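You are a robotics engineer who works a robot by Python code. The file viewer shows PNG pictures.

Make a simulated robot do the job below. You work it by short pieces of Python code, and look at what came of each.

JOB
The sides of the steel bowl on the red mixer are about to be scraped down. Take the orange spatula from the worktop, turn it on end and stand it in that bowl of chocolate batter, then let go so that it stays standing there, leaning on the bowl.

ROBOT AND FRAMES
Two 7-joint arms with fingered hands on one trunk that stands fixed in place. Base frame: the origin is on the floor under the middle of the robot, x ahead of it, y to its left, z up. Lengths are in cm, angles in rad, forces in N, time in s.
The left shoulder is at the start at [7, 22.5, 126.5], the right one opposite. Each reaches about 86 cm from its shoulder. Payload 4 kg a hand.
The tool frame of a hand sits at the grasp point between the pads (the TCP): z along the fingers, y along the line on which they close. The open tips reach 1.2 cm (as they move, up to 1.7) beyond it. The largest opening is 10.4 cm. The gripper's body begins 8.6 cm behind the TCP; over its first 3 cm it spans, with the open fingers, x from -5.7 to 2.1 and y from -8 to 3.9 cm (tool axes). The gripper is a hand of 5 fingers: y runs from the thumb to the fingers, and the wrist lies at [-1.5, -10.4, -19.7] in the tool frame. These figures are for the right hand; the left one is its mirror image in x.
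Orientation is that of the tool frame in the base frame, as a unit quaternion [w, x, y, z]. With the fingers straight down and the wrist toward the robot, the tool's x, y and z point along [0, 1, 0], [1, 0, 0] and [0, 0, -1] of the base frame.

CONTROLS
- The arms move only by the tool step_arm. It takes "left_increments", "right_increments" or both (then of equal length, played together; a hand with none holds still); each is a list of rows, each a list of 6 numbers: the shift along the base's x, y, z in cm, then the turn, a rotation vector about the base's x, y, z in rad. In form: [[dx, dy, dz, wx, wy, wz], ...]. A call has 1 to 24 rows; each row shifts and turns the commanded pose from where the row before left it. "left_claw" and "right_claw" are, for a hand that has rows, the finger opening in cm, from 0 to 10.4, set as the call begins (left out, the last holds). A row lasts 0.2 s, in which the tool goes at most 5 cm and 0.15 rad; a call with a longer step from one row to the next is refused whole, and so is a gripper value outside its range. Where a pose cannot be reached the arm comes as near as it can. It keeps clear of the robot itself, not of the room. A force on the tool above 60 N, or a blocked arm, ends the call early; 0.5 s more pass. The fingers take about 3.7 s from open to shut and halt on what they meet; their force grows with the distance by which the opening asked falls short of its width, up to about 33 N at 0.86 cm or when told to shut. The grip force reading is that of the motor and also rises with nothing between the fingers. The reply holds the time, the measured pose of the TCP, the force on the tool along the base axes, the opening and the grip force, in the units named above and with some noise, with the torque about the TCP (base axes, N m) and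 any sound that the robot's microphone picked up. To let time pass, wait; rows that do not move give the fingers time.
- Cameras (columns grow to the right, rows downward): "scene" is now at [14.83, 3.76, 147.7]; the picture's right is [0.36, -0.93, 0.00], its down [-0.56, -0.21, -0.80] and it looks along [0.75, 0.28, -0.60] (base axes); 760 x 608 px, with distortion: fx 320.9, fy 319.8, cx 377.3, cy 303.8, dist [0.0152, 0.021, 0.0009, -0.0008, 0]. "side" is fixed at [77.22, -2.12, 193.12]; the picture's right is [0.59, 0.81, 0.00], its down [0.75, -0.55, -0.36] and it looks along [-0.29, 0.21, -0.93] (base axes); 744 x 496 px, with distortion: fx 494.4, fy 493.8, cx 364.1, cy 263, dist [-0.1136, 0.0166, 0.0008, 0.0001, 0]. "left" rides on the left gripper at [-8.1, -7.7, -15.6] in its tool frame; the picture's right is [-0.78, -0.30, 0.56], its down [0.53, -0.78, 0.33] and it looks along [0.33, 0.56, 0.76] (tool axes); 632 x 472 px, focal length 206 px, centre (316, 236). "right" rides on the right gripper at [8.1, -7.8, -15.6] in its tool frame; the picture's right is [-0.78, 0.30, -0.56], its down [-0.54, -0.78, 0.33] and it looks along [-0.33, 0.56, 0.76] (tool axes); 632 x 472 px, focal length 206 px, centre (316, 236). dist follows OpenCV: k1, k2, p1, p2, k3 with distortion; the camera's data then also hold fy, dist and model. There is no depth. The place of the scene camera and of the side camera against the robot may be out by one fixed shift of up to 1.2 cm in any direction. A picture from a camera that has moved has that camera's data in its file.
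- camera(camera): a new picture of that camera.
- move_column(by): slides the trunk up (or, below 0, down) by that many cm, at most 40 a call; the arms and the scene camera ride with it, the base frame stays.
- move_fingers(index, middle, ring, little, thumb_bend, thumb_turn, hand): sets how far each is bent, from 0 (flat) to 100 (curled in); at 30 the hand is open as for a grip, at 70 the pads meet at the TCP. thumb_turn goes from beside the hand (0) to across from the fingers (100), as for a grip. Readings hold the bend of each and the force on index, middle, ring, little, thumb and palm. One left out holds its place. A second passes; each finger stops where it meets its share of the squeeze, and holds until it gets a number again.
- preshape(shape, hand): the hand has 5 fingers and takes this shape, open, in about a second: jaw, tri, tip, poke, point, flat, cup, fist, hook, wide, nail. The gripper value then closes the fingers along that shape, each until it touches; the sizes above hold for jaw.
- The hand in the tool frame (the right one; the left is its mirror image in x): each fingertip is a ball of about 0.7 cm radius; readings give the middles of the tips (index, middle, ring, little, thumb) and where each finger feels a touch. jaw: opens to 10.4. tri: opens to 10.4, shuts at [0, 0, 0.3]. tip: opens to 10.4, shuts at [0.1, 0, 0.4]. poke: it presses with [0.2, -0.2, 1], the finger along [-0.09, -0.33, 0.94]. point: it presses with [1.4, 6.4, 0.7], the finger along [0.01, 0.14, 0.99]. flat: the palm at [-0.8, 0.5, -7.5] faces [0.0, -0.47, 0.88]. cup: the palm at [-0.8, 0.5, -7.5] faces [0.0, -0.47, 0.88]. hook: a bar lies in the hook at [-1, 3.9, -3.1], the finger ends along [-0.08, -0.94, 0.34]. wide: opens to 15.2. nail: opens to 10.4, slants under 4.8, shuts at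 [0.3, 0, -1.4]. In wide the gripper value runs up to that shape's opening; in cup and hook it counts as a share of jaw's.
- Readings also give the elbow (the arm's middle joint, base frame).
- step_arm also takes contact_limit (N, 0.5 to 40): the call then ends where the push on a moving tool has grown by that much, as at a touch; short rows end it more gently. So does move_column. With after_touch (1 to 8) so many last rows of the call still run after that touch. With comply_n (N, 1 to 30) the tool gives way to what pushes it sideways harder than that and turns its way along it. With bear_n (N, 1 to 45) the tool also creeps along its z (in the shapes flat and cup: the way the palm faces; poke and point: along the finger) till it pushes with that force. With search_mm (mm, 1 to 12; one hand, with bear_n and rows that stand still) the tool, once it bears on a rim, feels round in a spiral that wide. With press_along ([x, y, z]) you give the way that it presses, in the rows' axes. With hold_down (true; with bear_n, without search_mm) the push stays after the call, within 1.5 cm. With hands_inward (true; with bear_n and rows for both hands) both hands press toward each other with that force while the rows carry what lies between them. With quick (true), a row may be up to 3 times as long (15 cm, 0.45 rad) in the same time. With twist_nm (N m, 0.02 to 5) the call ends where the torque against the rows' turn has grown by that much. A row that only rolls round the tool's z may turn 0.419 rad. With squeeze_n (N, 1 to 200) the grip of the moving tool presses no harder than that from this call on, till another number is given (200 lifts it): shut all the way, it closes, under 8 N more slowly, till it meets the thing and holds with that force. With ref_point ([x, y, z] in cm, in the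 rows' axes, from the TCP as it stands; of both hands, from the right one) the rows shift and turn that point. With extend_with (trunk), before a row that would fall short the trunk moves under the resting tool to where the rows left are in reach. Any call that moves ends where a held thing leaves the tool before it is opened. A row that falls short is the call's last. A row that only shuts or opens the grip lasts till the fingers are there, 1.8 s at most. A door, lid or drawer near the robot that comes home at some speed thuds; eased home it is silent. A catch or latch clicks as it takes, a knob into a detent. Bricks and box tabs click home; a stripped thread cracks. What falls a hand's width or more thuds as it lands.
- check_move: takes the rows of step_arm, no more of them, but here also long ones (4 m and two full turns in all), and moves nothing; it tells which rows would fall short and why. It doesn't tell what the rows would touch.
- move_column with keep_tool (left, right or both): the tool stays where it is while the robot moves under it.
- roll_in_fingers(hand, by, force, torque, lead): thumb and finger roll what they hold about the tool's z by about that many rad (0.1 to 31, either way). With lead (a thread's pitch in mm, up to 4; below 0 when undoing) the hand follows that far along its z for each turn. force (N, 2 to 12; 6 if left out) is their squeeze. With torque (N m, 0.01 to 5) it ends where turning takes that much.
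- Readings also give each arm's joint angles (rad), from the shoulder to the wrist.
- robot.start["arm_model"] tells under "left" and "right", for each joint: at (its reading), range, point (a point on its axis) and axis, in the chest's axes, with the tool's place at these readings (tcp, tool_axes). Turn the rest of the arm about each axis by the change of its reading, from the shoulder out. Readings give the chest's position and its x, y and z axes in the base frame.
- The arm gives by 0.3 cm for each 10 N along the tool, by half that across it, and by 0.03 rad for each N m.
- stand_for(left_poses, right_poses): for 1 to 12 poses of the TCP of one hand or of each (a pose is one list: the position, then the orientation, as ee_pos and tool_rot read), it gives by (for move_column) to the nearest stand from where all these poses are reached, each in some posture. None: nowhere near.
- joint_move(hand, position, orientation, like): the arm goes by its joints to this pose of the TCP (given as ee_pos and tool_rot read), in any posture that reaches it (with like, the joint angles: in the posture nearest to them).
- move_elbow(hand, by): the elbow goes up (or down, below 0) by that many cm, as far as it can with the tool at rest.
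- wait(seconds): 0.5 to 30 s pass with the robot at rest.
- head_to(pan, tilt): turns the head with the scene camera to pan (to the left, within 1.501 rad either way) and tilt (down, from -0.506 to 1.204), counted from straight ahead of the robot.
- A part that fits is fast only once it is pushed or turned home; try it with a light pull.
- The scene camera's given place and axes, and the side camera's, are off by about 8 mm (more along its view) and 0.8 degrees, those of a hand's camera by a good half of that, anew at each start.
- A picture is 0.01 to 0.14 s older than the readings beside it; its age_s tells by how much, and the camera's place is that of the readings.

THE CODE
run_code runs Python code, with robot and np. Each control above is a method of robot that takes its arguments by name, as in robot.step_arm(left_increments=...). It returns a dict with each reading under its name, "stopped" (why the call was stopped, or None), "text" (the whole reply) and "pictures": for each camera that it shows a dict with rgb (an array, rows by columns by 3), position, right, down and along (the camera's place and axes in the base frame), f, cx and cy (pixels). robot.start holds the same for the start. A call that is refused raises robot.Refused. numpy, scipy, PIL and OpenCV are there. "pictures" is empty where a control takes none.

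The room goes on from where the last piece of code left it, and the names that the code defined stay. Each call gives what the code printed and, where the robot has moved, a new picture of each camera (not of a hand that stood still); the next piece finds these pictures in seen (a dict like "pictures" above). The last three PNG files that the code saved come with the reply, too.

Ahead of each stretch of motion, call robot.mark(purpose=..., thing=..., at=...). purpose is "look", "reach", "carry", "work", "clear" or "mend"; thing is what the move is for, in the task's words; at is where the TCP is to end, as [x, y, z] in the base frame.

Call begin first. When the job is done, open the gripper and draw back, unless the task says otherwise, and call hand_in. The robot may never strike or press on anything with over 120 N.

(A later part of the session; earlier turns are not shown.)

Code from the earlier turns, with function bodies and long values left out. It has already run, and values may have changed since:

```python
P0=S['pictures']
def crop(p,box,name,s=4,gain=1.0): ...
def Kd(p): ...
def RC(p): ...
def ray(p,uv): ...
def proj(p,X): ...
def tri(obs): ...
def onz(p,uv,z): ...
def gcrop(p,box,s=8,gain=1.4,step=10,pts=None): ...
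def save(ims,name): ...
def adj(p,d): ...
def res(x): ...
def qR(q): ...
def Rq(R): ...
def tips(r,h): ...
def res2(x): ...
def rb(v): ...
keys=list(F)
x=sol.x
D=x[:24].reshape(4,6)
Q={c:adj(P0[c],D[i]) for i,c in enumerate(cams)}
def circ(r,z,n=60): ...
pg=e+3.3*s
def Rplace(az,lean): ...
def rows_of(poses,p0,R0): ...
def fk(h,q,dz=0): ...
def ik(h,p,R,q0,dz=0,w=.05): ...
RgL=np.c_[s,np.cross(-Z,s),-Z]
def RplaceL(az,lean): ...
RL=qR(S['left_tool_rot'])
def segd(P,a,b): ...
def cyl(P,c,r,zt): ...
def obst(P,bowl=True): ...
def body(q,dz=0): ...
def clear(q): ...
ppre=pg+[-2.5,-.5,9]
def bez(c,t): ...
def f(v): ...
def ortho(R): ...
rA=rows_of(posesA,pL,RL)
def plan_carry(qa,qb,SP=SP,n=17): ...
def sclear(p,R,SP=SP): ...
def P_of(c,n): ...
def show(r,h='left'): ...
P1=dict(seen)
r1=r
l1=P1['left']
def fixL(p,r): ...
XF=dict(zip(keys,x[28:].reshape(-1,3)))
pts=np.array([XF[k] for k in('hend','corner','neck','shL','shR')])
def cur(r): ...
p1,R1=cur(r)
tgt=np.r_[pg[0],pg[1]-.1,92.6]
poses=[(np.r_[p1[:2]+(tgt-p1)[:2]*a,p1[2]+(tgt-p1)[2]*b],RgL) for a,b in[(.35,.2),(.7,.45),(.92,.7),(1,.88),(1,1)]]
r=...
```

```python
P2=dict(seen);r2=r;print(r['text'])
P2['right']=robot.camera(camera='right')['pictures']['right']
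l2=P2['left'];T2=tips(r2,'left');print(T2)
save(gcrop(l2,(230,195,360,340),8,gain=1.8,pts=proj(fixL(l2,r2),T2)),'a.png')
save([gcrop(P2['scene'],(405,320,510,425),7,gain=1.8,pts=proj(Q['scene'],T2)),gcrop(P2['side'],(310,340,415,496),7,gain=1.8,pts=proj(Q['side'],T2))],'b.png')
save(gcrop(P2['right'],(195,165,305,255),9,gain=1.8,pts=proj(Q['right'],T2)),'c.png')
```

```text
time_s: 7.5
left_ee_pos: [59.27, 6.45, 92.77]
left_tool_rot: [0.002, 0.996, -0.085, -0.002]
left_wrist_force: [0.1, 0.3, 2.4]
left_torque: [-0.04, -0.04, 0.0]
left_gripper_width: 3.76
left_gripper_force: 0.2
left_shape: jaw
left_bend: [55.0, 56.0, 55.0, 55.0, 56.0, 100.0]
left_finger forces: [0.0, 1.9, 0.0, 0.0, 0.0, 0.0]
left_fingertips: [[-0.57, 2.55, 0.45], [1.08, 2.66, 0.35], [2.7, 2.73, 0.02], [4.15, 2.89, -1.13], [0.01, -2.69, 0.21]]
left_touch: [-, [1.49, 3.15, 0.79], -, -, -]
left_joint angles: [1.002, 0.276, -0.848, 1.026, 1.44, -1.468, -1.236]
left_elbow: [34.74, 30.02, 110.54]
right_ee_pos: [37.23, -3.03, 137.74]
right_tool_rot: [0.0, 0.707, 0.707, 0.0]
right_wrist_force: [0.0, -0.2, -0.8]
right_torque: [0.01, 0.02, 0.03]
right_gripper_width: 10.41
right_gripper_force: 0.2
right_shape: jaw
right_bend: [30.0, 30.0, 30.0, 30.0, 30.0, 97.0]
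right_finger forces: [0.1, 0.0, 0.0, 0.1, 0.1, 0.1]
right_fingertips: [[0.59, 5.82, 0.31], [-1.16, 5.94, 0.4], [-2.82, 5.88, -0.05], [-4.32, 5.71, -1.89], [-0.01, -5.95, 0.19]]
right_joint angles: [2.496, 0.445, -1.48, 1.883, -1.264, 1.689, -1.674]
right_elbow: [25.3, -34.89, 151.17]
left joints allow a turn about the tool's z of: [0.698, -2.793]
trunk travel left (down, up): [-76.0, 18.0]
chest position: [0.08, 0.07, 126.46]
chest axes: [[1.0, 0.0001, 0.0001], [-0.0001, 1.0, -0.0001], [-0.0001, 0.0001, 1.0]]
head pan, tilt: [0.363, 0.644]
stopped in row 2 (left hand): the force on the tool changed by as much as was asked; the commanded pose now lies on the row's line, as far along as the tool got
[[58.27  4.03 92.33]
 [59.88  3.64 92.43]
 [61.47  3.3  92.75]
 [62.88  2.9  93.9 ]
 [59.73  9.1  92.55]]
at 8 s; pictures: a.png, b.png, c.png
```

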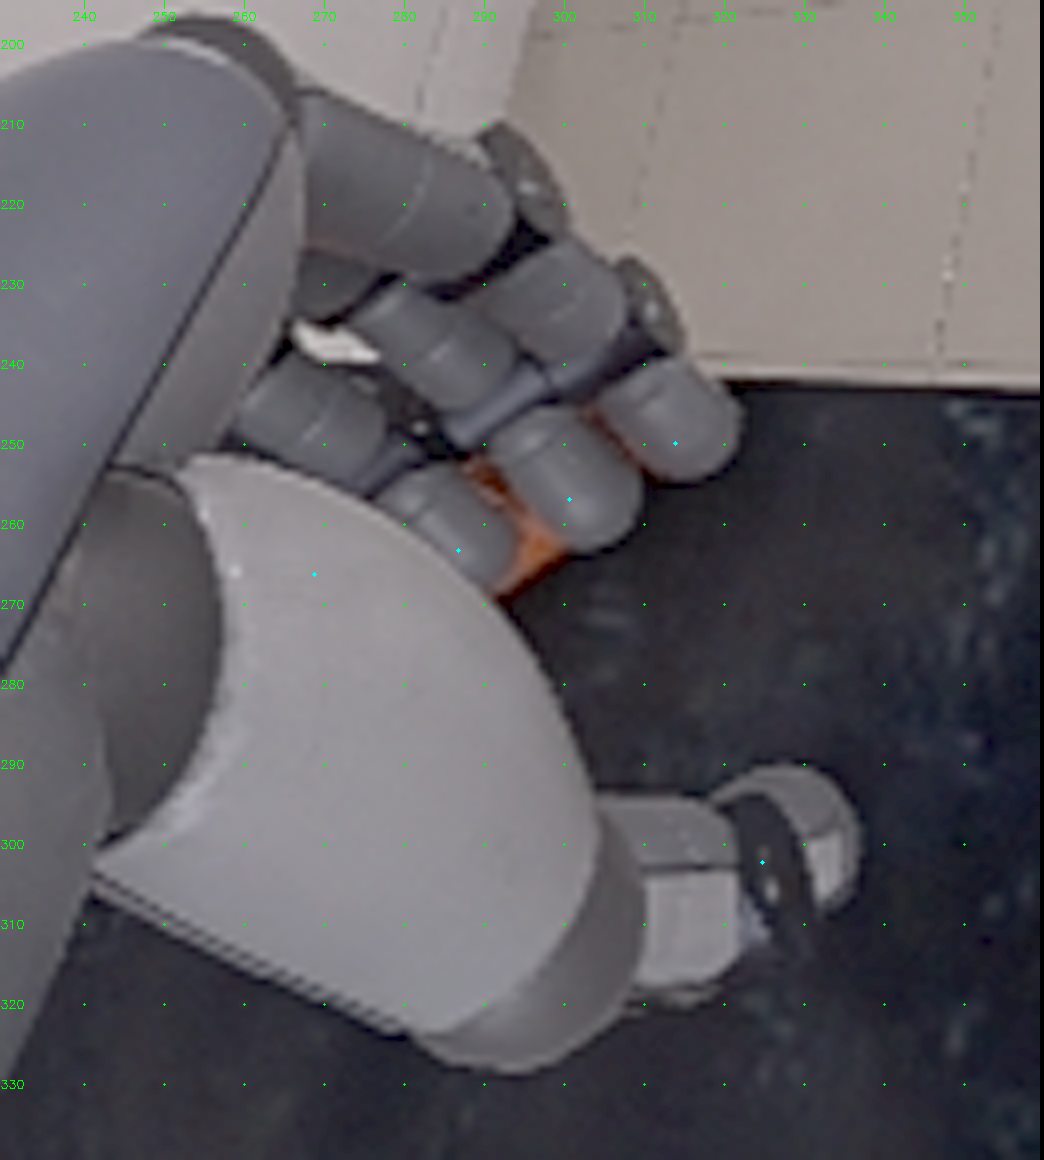

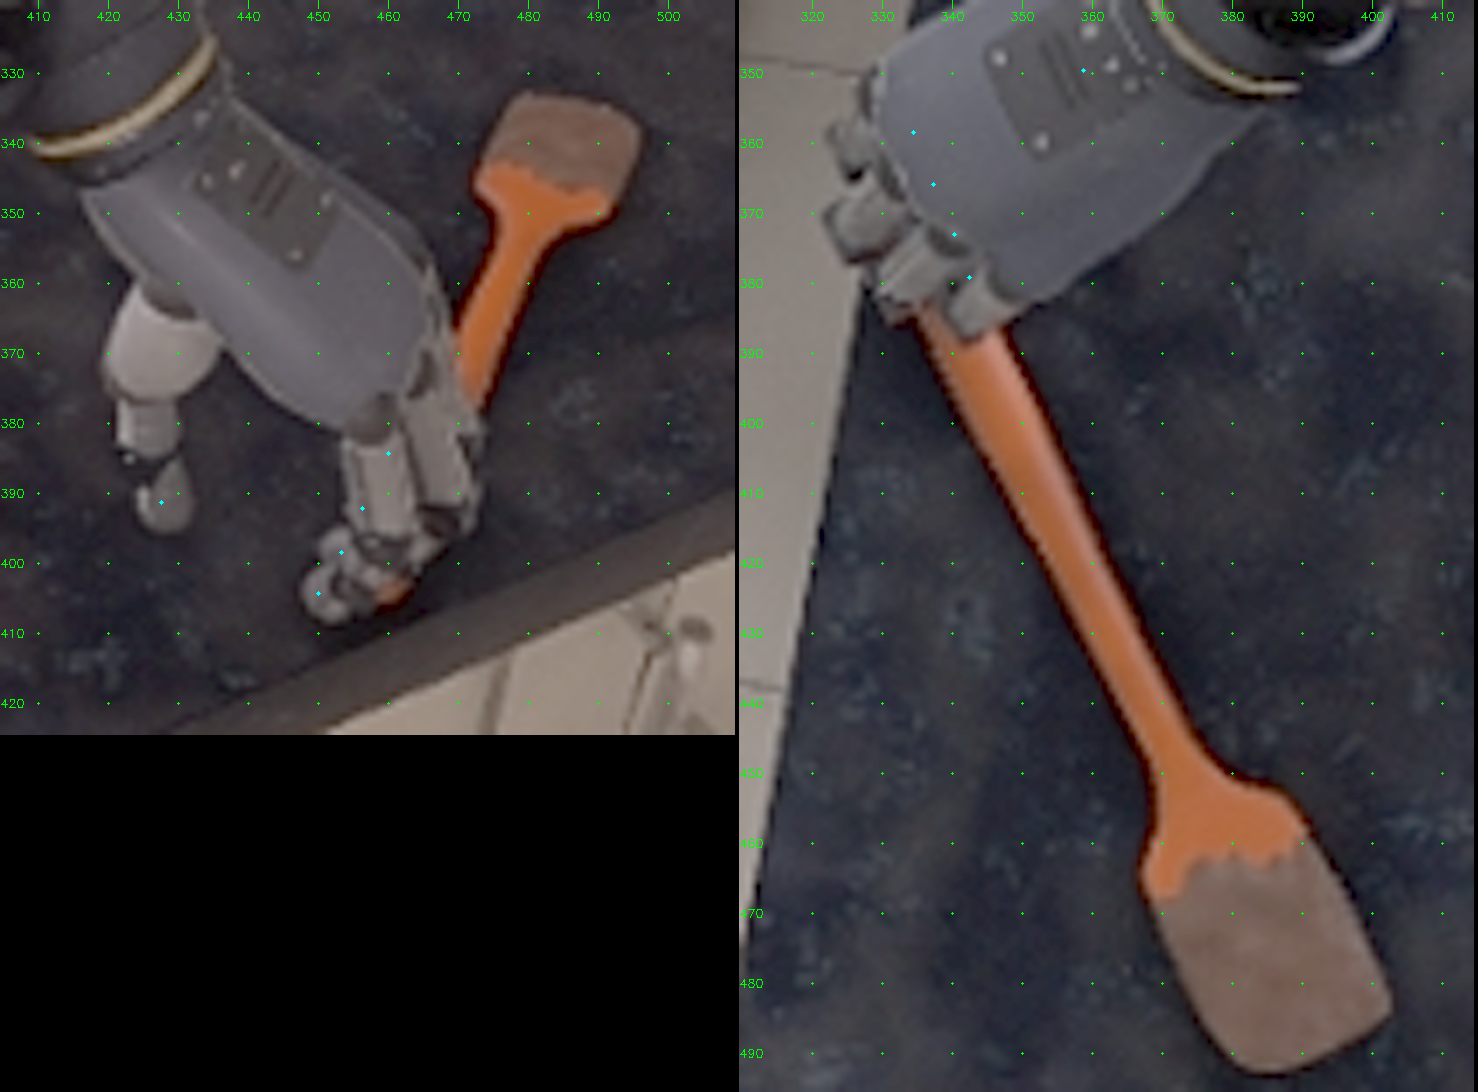

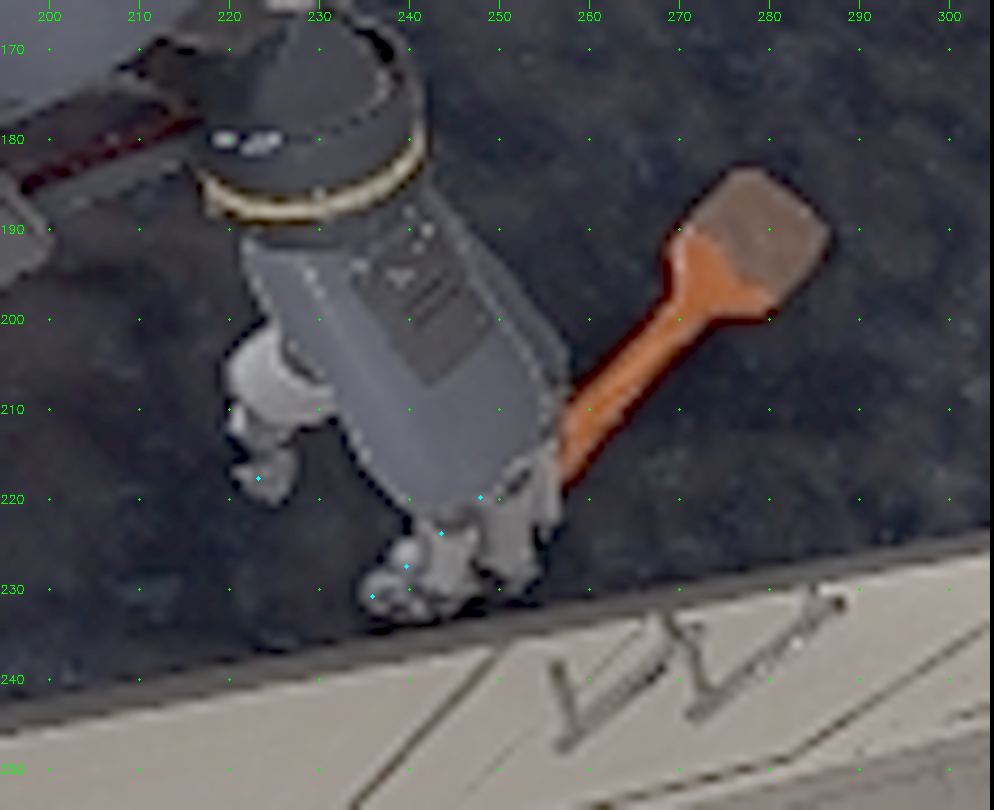

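```python
F2={'corner':{'scene':(479,333),'side':(402.3,484),'right':(277.5,183.3)},
'neck':{'scene':(479.3,353.5),'side':(372.3,447.7),'right':(271,199.5)},
'shL':{'scene':(473.5,343),'side':(390.5,458.5),'right':(270.7,189.5)},
'shR':{'scene':(493,347.5),'side':(368.5,468),'right':(281.3,197.7)}}
for k,o in F2.items():
    X,er=tri([(Q[c],uv) for c,uv in o.items()]);print(k,X,er,X-XF[k])
def orange(p):
    im=np.array(p['rgb']).astype(float);return np.clip(im[...,0]-im[...,2]-30,0,None)*(im[...,0]>1.45*im[...,1])
def axis_side(p,rows,xr,z):
    m=orange(p);o=[]
    for v in rows:
        w=np.minimum(m[v,xr[0]:xr[1]],70);u=(w*np.arange(*xr)).sum()/w.sum();o.append(onz(Q['side'],(u,v),z))
    o=np.array(o);return np.polyfit(o[:,0],o[:,1],1)
a0=axis_side(P0['side'],range(355,412),(336,385),90.8);a2=axis_side(P2['side'],range(392,440),(332,380),90.8)
print(a0[0],a2[0],np.polyval(a0,59.6),np.polyval(a2,63.3))
print(onz(Q['scene'],(459.5,406),90.6),onz(Q['scene'],(434,411.7),90.6))
```

```text
corner [85.82  0.82 90.21] [0.05, 0.06, 0.11] [ 3.53 -4.09 -0.08]
neck [76.85 -0.05 91.04] [0.06, 0.11, 0.08] [ 3.57 -4.21  0.38]
shL [80.63  1.77 90.83] [0.08, 0.04, 0.12] [ 3.52 -4.18 -0.08]
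shR [79.51 -2.89 91.86] [0.16, 0.12, 0.1] [ 3.54 -4.17  0.96]
-0.17325032276522262 -0.15625523768346103 6.530677793375398 2.0247771251925943
[59.92  2.1  90.6 ] [56.66  6.83 90.6 ]
at 8 s; pictures: none, as the robot has not moved
```

```python
p2,R2=cur(r)
tgt=np.array([63.3,2.1,94.6])
poses=[(p2+[0,0,.6],RgL),(p2+[.1,-.1,1.7],RgL),(p2+[1.3,-1.4,2.5],RgL),(p2+[3,-3.2,2.5],RgL),(tgt,RgL)]
robot.mark(purpose='mend',thing='orange spatula',at=[float(v) for v in tgt])
r=robot.step_arm(left_increments=rows_of(poses,p2,R2));show(r)
```

```text
stopped None t 9.0
  left_ee_pos [63.43, 1.99, 94.53]
  left_tool_rot [0.001, 0.997, -0.08, 0.001]
  left_wrist_force [-0.6, 0.2, -0.3]
  left_torque [0.0, -0.04, 0.01]
  left_gripper_width 3.81
  left_gripper_force 0.0
  left_shape jaw
  left_bend [55.0, 55.0, 55.0, 55.0, 56.0, 100.0]
  left_finger forces [0.0, 0.0, 0.0, 0.0, 0.0, 0.1]
  left_fingertips [[-0.57, 2.55, 0.45], [1.1, 2.65, 0.35], [2.7, 2.73, 0.02], [4.15, 2.89, -1.13], [0.01, -2.69, 0.21]]
  left_joint angles [1.152, 0.079, -0.853, 0.681, 1.415, -1.45, -1.332]
  left_elbow [37.62, 23.57, 114.18]
  chest position [0.11, 0.02, 126.47]
at 9 s; pictures: scene, left, side
```

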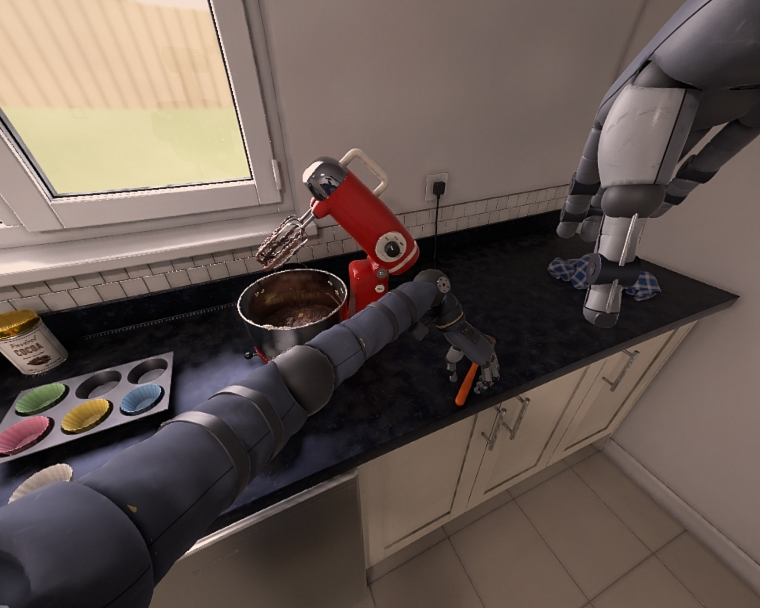

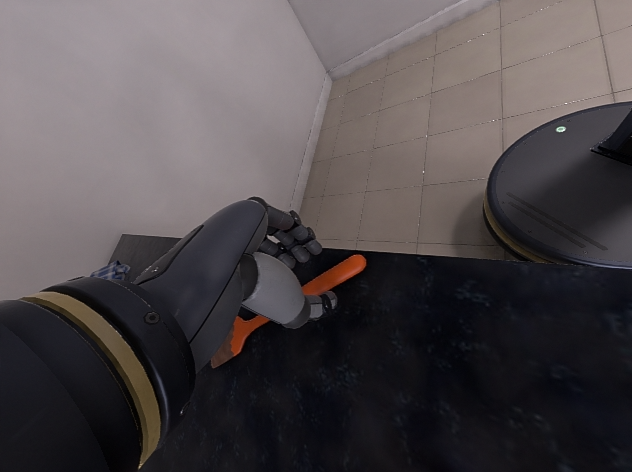

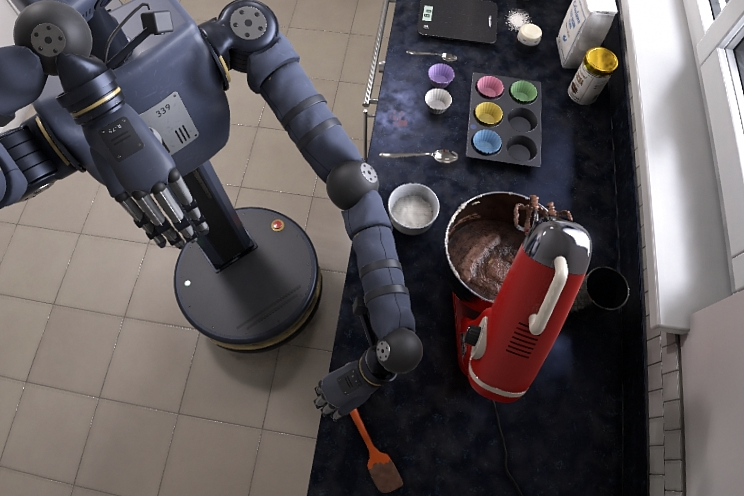

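```python
P3=dict(seen);r3=r;l3=fixL(P3['left'],r3);p3,R3=cur(r3)
line=np.array([np.r_[(p3+R3[:,0]*t)[:2],91.0] for t in np.arange(-4,5,1.)])
save([gcrop(P3['left'],(270,225,380,320),7,gain=1.6,pts=np.vstack([proj(l3,line),proj(l3,tips(r3,'left'))])),gcrop(P3['scene'],(435,335,510,420),9,gain=1.6,pts=np.vstack([proj(Q['scene'],line),proj(Q['scene'],tips(r3,'left'))]))],'a.png')
a3=axis_side(P3['side'],range(416,443),(340,380),90.8);print(a3,np.polyval(a3,63.4))
print(robot.check_move(left_increments=[[0,0,-3.6,0,0,0]])['text'])
```

```text
[-0.16 11.88] 1.9268500122214007
every row is in reach
left fingertips at the last pose, as now bent (base frame): [[62.4, -0.4, 90.6], [64.1, -0.8, 90.6], [65.7, -1.0, 91.0], [67.1, -1.5, 92.2], [63.9, 4.7, 90.7]]
at 9 s; pictures: scene, side, a.png
```

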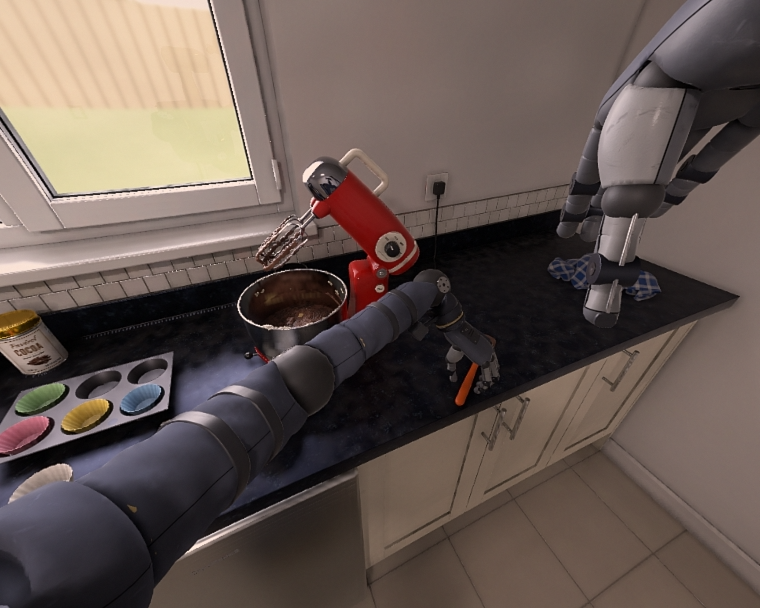

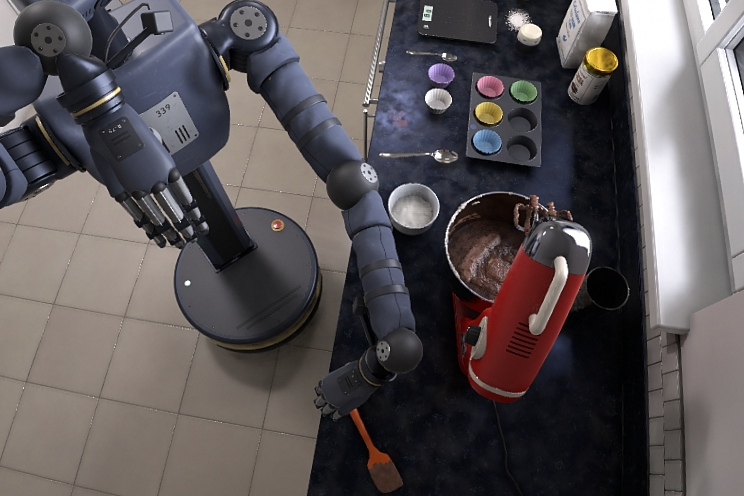

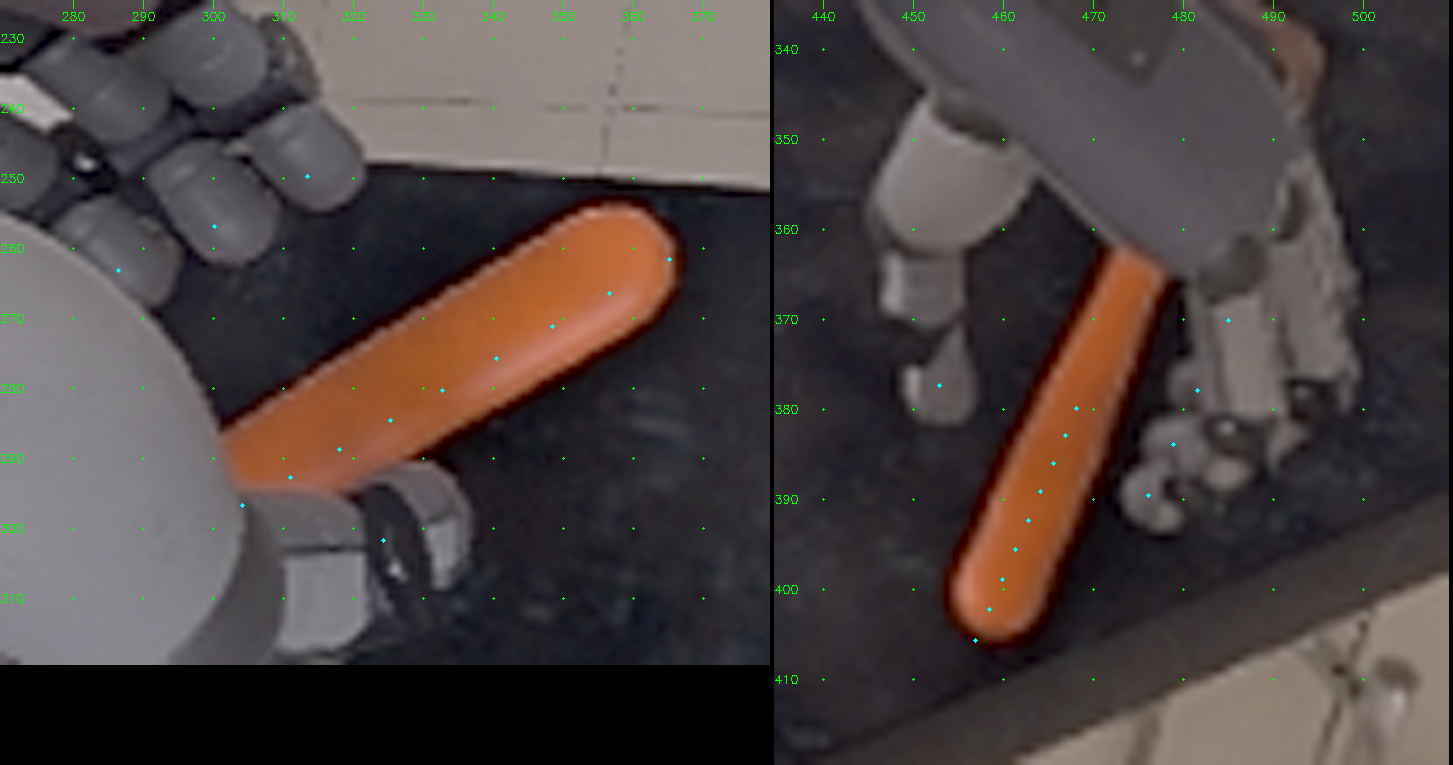

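```python
robot.mark(purpose='reach',thing='orange spatula',at=[63.4,1.9,91.4])
r=robot.step_arm(left_increments=[[0,-.04,-.5,0,0,0]]*4+[[0,0,-.2,0,0,0]]*9,contact_limit=2.5);show(r)
```

```text
stopped stopped in row 9 (left hand): the force on the tool changed by as much as was asked; the commanded pose now lies on the row's line, as far along as the tool got t 11.2
  left_ee_pos [63.49, 1.84, 92.34]
  left_tool_rot [0.001, 0.997, -0.08, 0.002]
  left_wrist_force [0.5, 0.6, -0.1]
  left_torque [0.0, 0.0, 0.0]
  left_gripper_width 3.83
  left_gripper_force 0.1
  left_shape jaw
  left_bend [55.0, 55.0, 55.0, 55.0, 56.0, 100.0]
  left_finger forces [0.0, 0.0, 0.0, 0.1, 0.4, 0.1]
  left_fingertips [[-0.57, 2.55, 0.45], [1.1, 2.65, 0.35], [2.7, 2.73, 0.02], [4.15, 2.89, -1.13], [0.01, -2.69, 0.21]]
  left_touch [None, None, None, None, [-0.37, -3.07, 1.19]]
  left_joint angles [1.134, 0.054, -0.853, 0.618, 1.403, -1.415, -1.384]
  left_elbow [37.56, 22.87, 113.93]
  chest position [0.11, 0.05, 126.46]
at 11 s; pictures: scene, left, side
```

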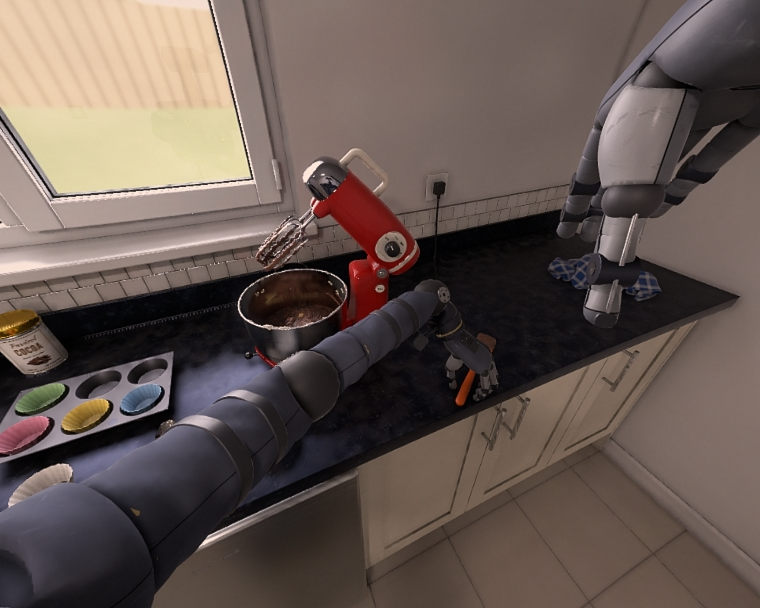

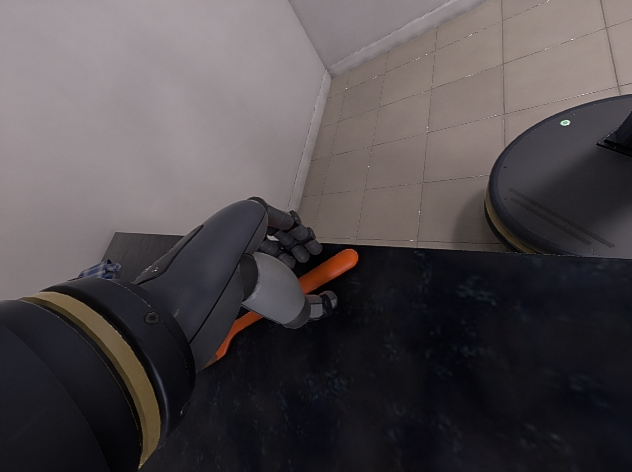

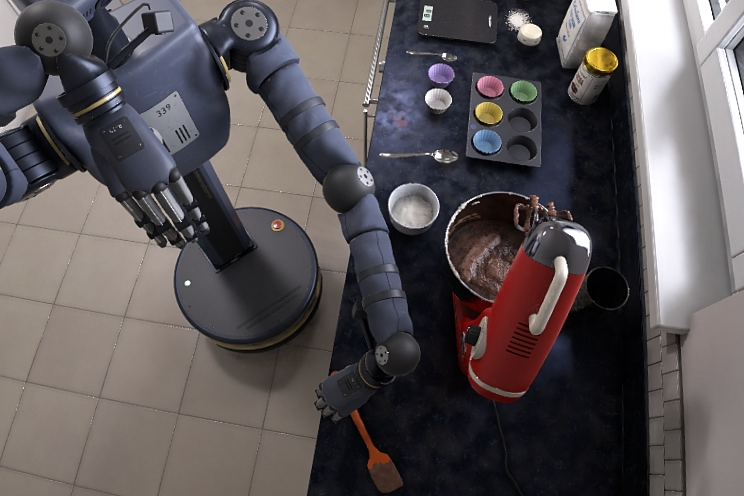

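```python
P4=dict(seen);r4=r
r=robot.step_arm(left_increments=[[0,0,0,0,0,0]]*3,left_claw=0,squeeze_n=20);show(r)
```

```text
stopped None t 13.2
  left_ee_pos [63.46, 1.96, 92.26]
  left_tool_rot [0.0, 0.997, -0.081, 0.002]
  left_wrist_force [0.3, -1.3, 1.5]
  left_mean force [0.03, 0.12, 1.28]
  left_torque [-0.03, 0.0, -0.02]
  left_gripper_width 1.22
  left_gripper_force 4.9
  left_shape jaw
  left_bend [65.0, 65.0, 68.0, 70.0, 65.0, 100.0]
  left_finger forces [2.0, 2.0, 1.2, 0.1, 5.3, 0.0]
  left_fingertips [[-0.58, 1.27, 0.44], [1.1, 1.31, 0.42], [2.74, 0.96, 0.05], [4.32, 1.04, -1.21], [-0.03, -1.61, 0.29]]
  left_touch [[-0.56, 0.76, 0.6], [1.04, 0.83, 0.65], [2.66, 0.61, 0.45], None, [0.01, -0.83, 0.5]]
  left_joint angles [1.133, 0.058, -0.853, 0.625, 1.405, -1.417, -1.382]
  left_elbow [37.65, 22.86, 113.49]
  chest position [0.09, 0.03, 126.47]
at 13 s; pictures: scene, left, side
```

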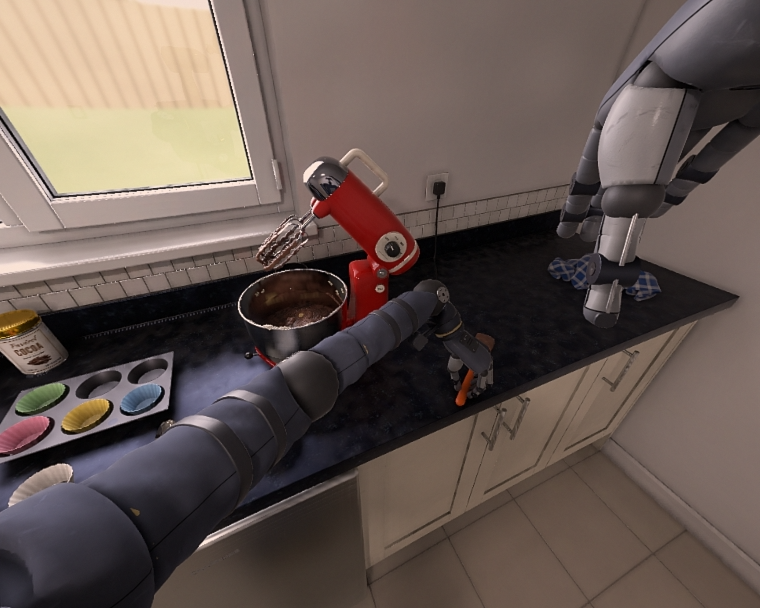

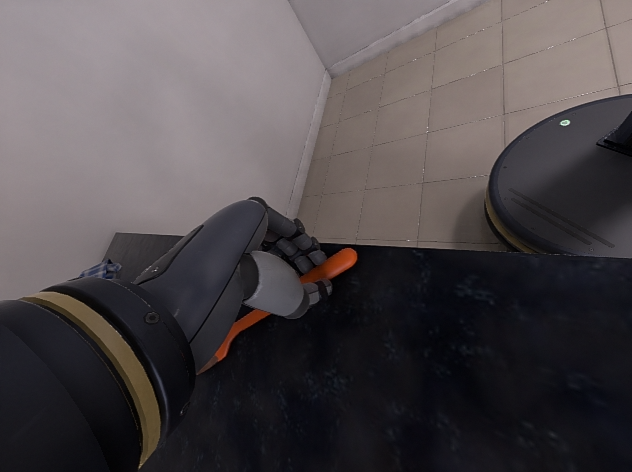

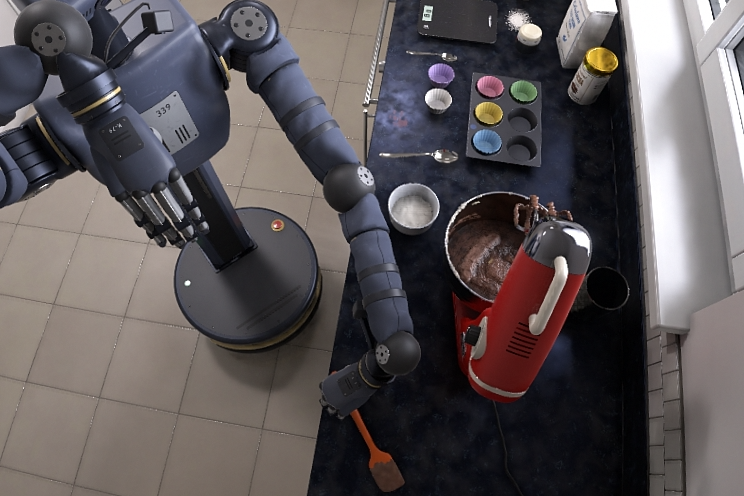

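```python
print(r['text'][-500:])
r=robot.wait(seconds=.5);show(r)
l=robot.camera(camera='left')['pictures']['left']
save([gcrop(P4['left'],(190,215,370,385),4,gain=1.6,step=20),gcrop(l,(190,215,370,385),4,gain=1.6,step=20)],'a.png')
```

```text
0.1, 0.1, 0.0, 0.0]
right_fingertips: [[0.59, 5.82, 0.31], [-1.16, 5.94, 0.4], [-2.82, 5.88, -0.05], [-4.32, 5.71, -1.89], [-0.01, -5.95, 0.19]]
right_joint angles: [2.496, 0.445, -1.48, 1.883, -1.264, 1.689, -1.674]
right_elbow: [25.22, -34.78, 150.77]
left joints allow a turn about the tool's z of: [0.175, -2.967]
trunk travel left (down, up): [-76.0, 18.0]
chest position: [0.09, 0.03, 126.47]
chest axes: [[1.0, 0.0, 0.0], [0.0, 1.0, 0.0001], [0.0, -0.0001, 1.0]]
head pan, tilt: [0.363, 0.644]
stopped None t 13.8
  left_ee_pos [63.46, 1.96, 92.26]
  left_tool_rot [0.0, 0.997, -0.081, 0.002]
  left_wrist_force [-0.2, 0.4, 2.3]
  left_mean force [0.07, 0.01, 1.55]
  left_torque [-0.01, -0.03, -0.07]
  left_gripper_width 1.22
  left_gripper_force 4.4
  left_shape jaw
  left_bend [65.0, 65.0, 68.0, 70.0, 65.0, 100.0]
  left_finger forces [2.0, 2.1, 1.1, 0.0, 5.1, 0.0]
  left_fingertips [[-0.58, 1.27, 0.44], [1.1, 1.31, 0.42], [2.74, 0.96, 0.05], [4.32, 1.04, -1.21], [-0.03, -1.61, 0.29]]
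  left_touch [[-0.54, 0.79, 0.61], [1.06, 0.83, 0.61], [2.66, 0.53, 0.41], None, [-0.04, -0.89, 0.48]]
  left_joint angles [1.133, 0.058, -0.853, 0.625, 1.405, -1.417, -1.382]
  left_elbow [37.65, 22.86, 113.49]
  chest position [0.09, 0.04, 126.47]
at 14 s; pictures: scene, side, a.png
```

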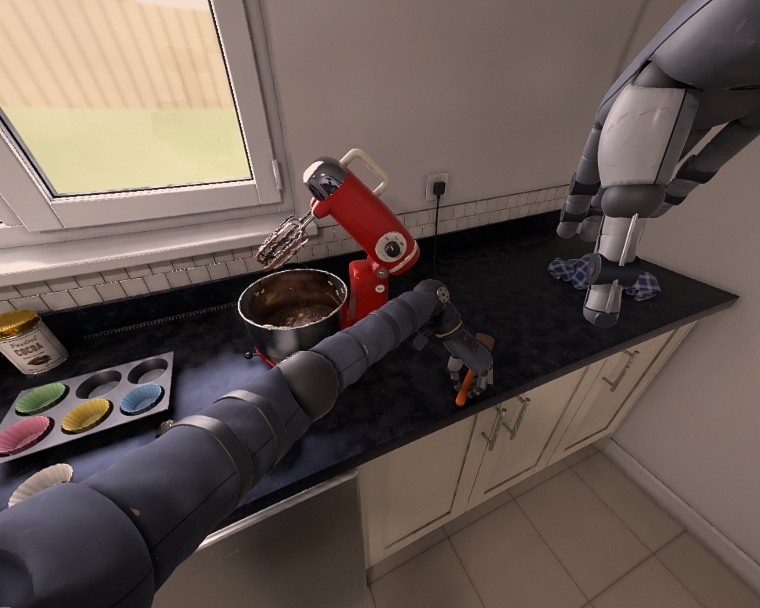

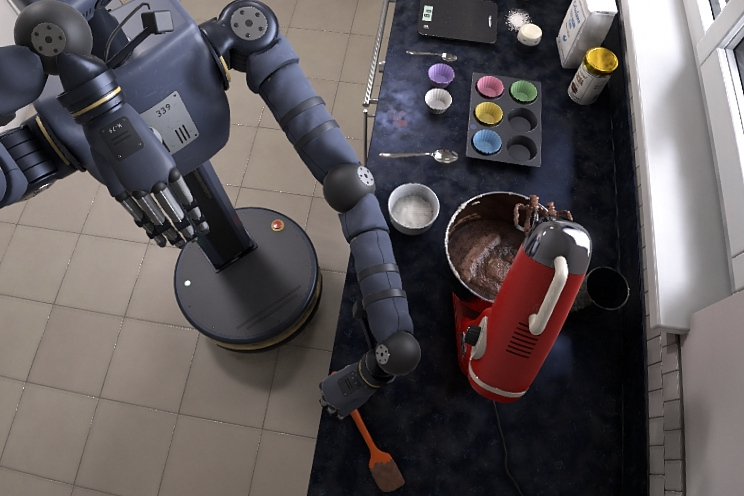

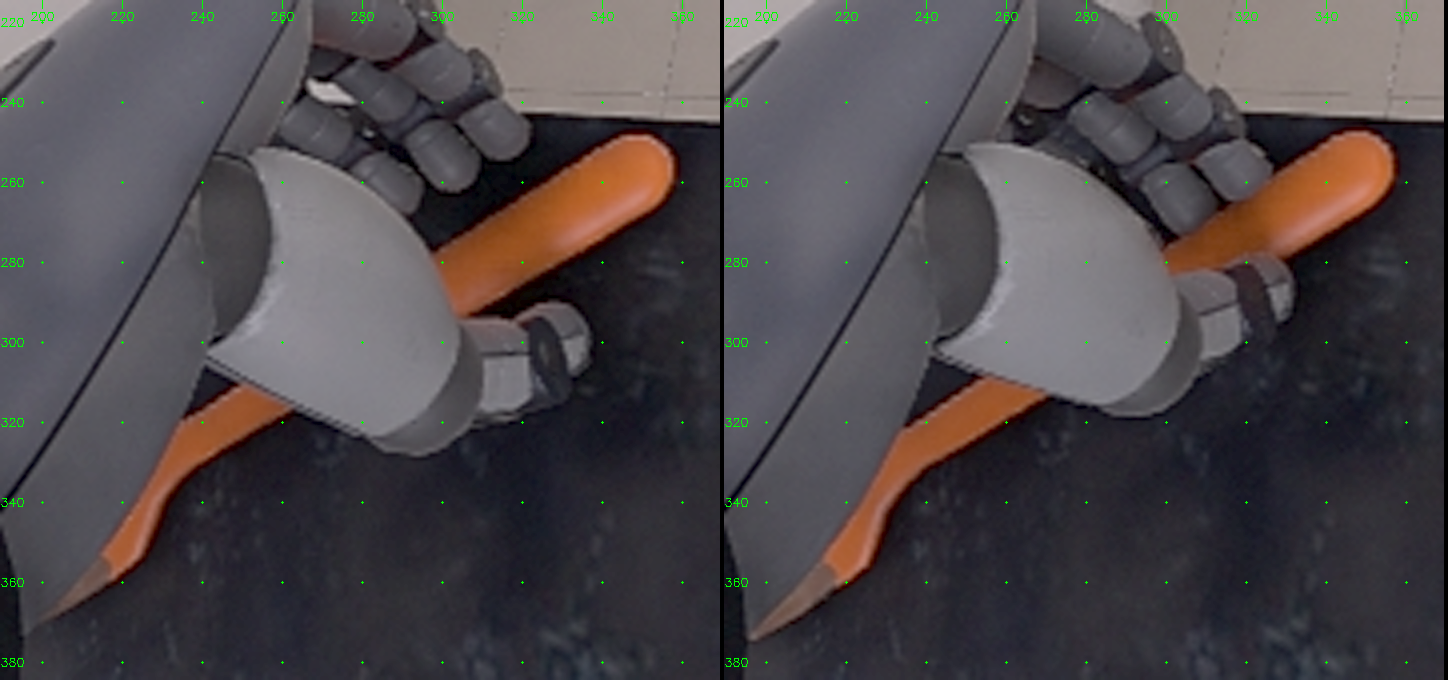

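```python
robot.mark(purpose='carry',thing='orange spatula',at=[63.5,2.0,95.3])
r=robot.step_arm(left_increments=[[0,0,dz,0,0,0] for dz in(.3,.5,.8,.8,.6)]);show(r)
l5=robot.camera(camera='left')['pictures']['left']
save([gcrop(l,(190,215,370,385),4,gain=1.6,step=20),gcrop(l5,(190,215,370,385),4,gain=1.6,step=20)],'a.png')
```

```text
stopped None t 15.1
  left_ee_pos [63.65, 2.0, 95.12]
  left_tool_rot [0.0, 0.997, -0.081, 0.001]
  left_wrist_force [0.4, -0.2, -1.1]
  left_torque [-0.01, 0.02, 0.0]
  left_gripper_width 1.32
  left_gripper_force 5.0
  left_shape jaw
  left_bend [66.0, 66.0, 69.0, 70.0, 65.0, 100.0]
  left_finger forces [2.9, 1.5, 0.0, 0.1, 4.5, 0.0]
  left_fingertips [[-0.59, 1.31, 0.28], [1.1, 1.31, 0.42], [2.77, 0.86, 0.0], [4.32, 1.04, -1.21], [0.08, -1.33, 0.29]]
  left_touch [[-0.58, 0.79, 0.47], [0.99, 0.72, 0.63], None, None, [-0.16, -0.94, 0.53]]
  left_joint angles [1.157, 0.075, -0.841, 0.684, 1.405, -1.459, -1.323]
  left_elbow [37.92, 23.44, 114.43]
  chest position [0.1, 0.05, 126.47]
at 15 s; pictures: scene, left, side, a.png
```

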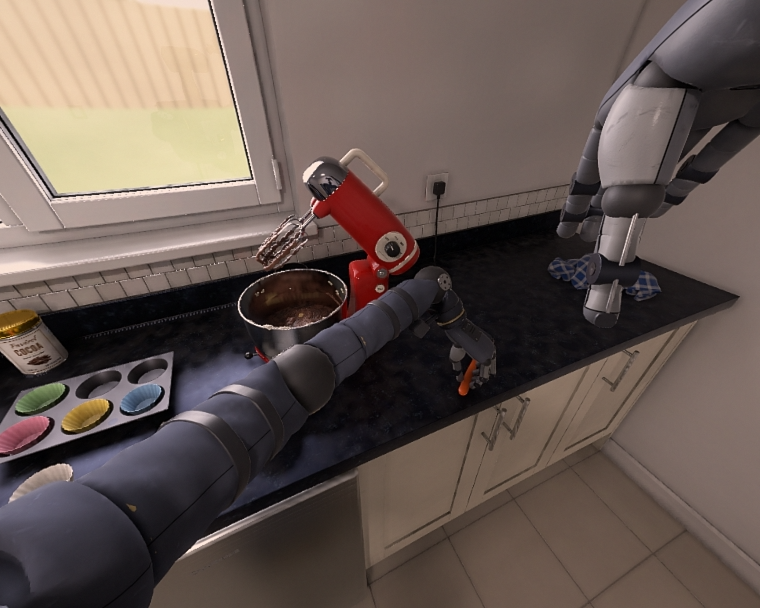

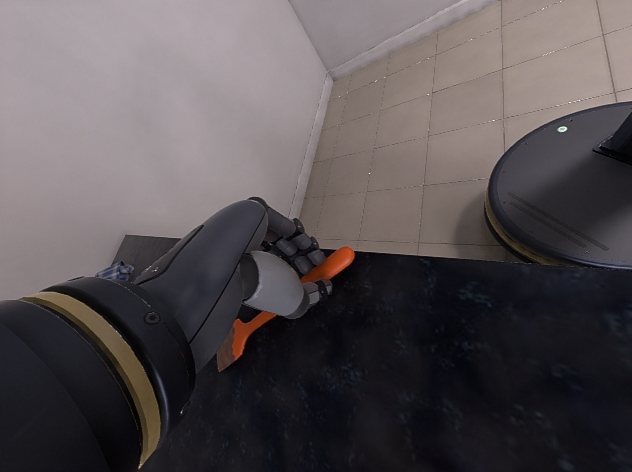

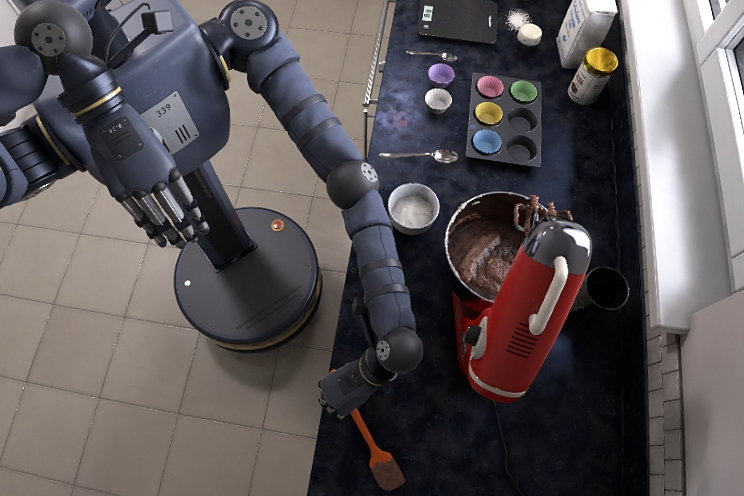

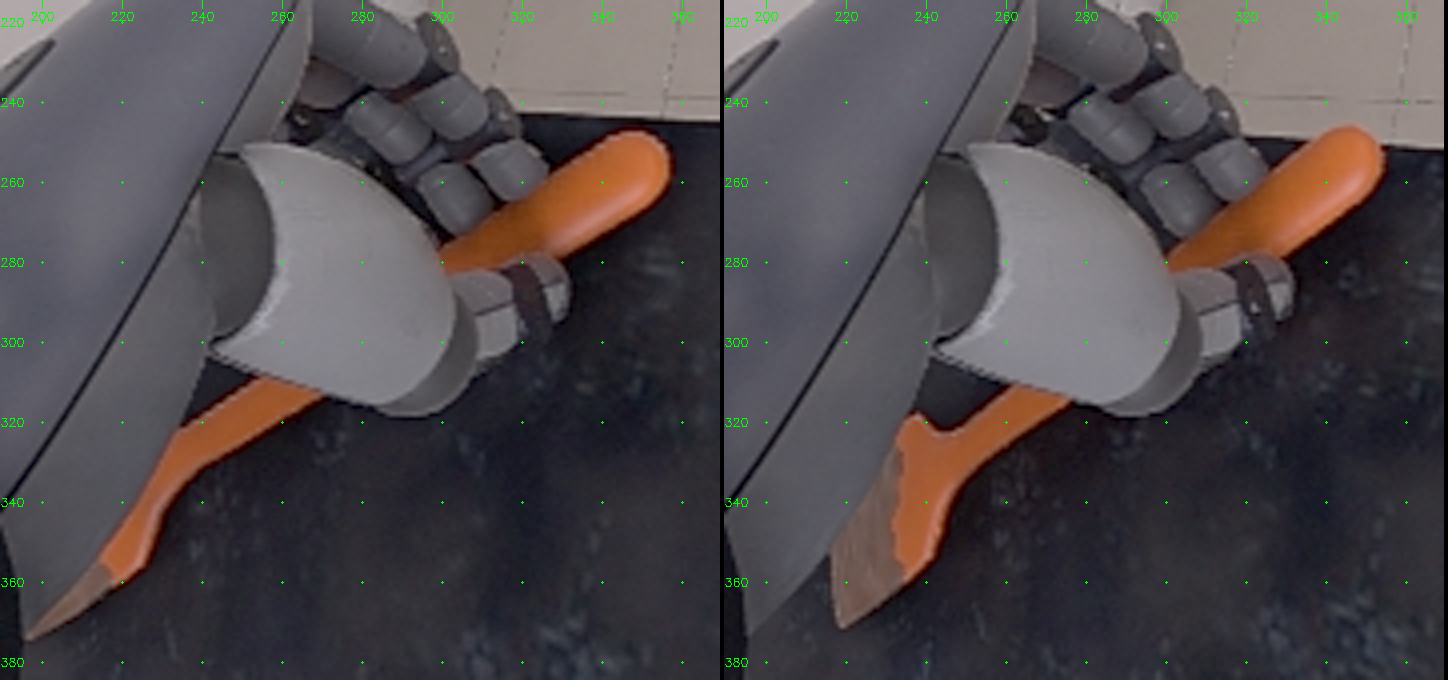

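```python
r=robot.step_arm(left_increments=[[0,0,0,0,0,0]]*3,left_claw=0,squeeze_n=25);show(r)
l6=robot.camera(camera='left')['pictures']['left']
save([gcrop(l5,(190,215,370,385),4,gain=1.6,step=20),gcrop(l6,(190,215,370,385),4,gain=1.6,step=20)],'a.png')
```

```text
stopped None t 15.8
  left_ee_pos [63.66, 1.99, 95.1]
  left_tool_rot [0.0, 0.997, -0.081, 0.001]
  left_wrist_force [0.4, 1.3, -1.1]
  left_mean force [-0.23, -0.09, -0.54]
  left_torque [0.04, 0.0, 0.01]
  left_gripper_width 1.28
  left_gripper_force 4.7
  left_shape jaw
  left_bend [65.0, 66.0, 69.0, 70.0, 65.0, 100.0]
  left_finger forces [2.6, 1.5, 0.0, 0.0, 4.1, 0.1]
  left_fingertips [[-0.61, 1.31, 0.4], [1.1, 1.31, 0.42], [2.77, 0.86, 0.0], [4.32, 1.04, -1.21], [0.08, -1.33, 0.29]]
  left_touch [[-0.56, 0.92, 0.52], [1.02, 0.7, 0.61], None, None, [-0.11, -0.88, 0.48]]
  left_joint angles [1.157, 0.075, -0.841, 0.682, 1.405, -1.459, -1.325]
  left_elbow [37.92, 23.44, 114.43]
  chest position [0.12, 0.05, 126.47]
at 16 s; pictures: scene, side, a.png
```

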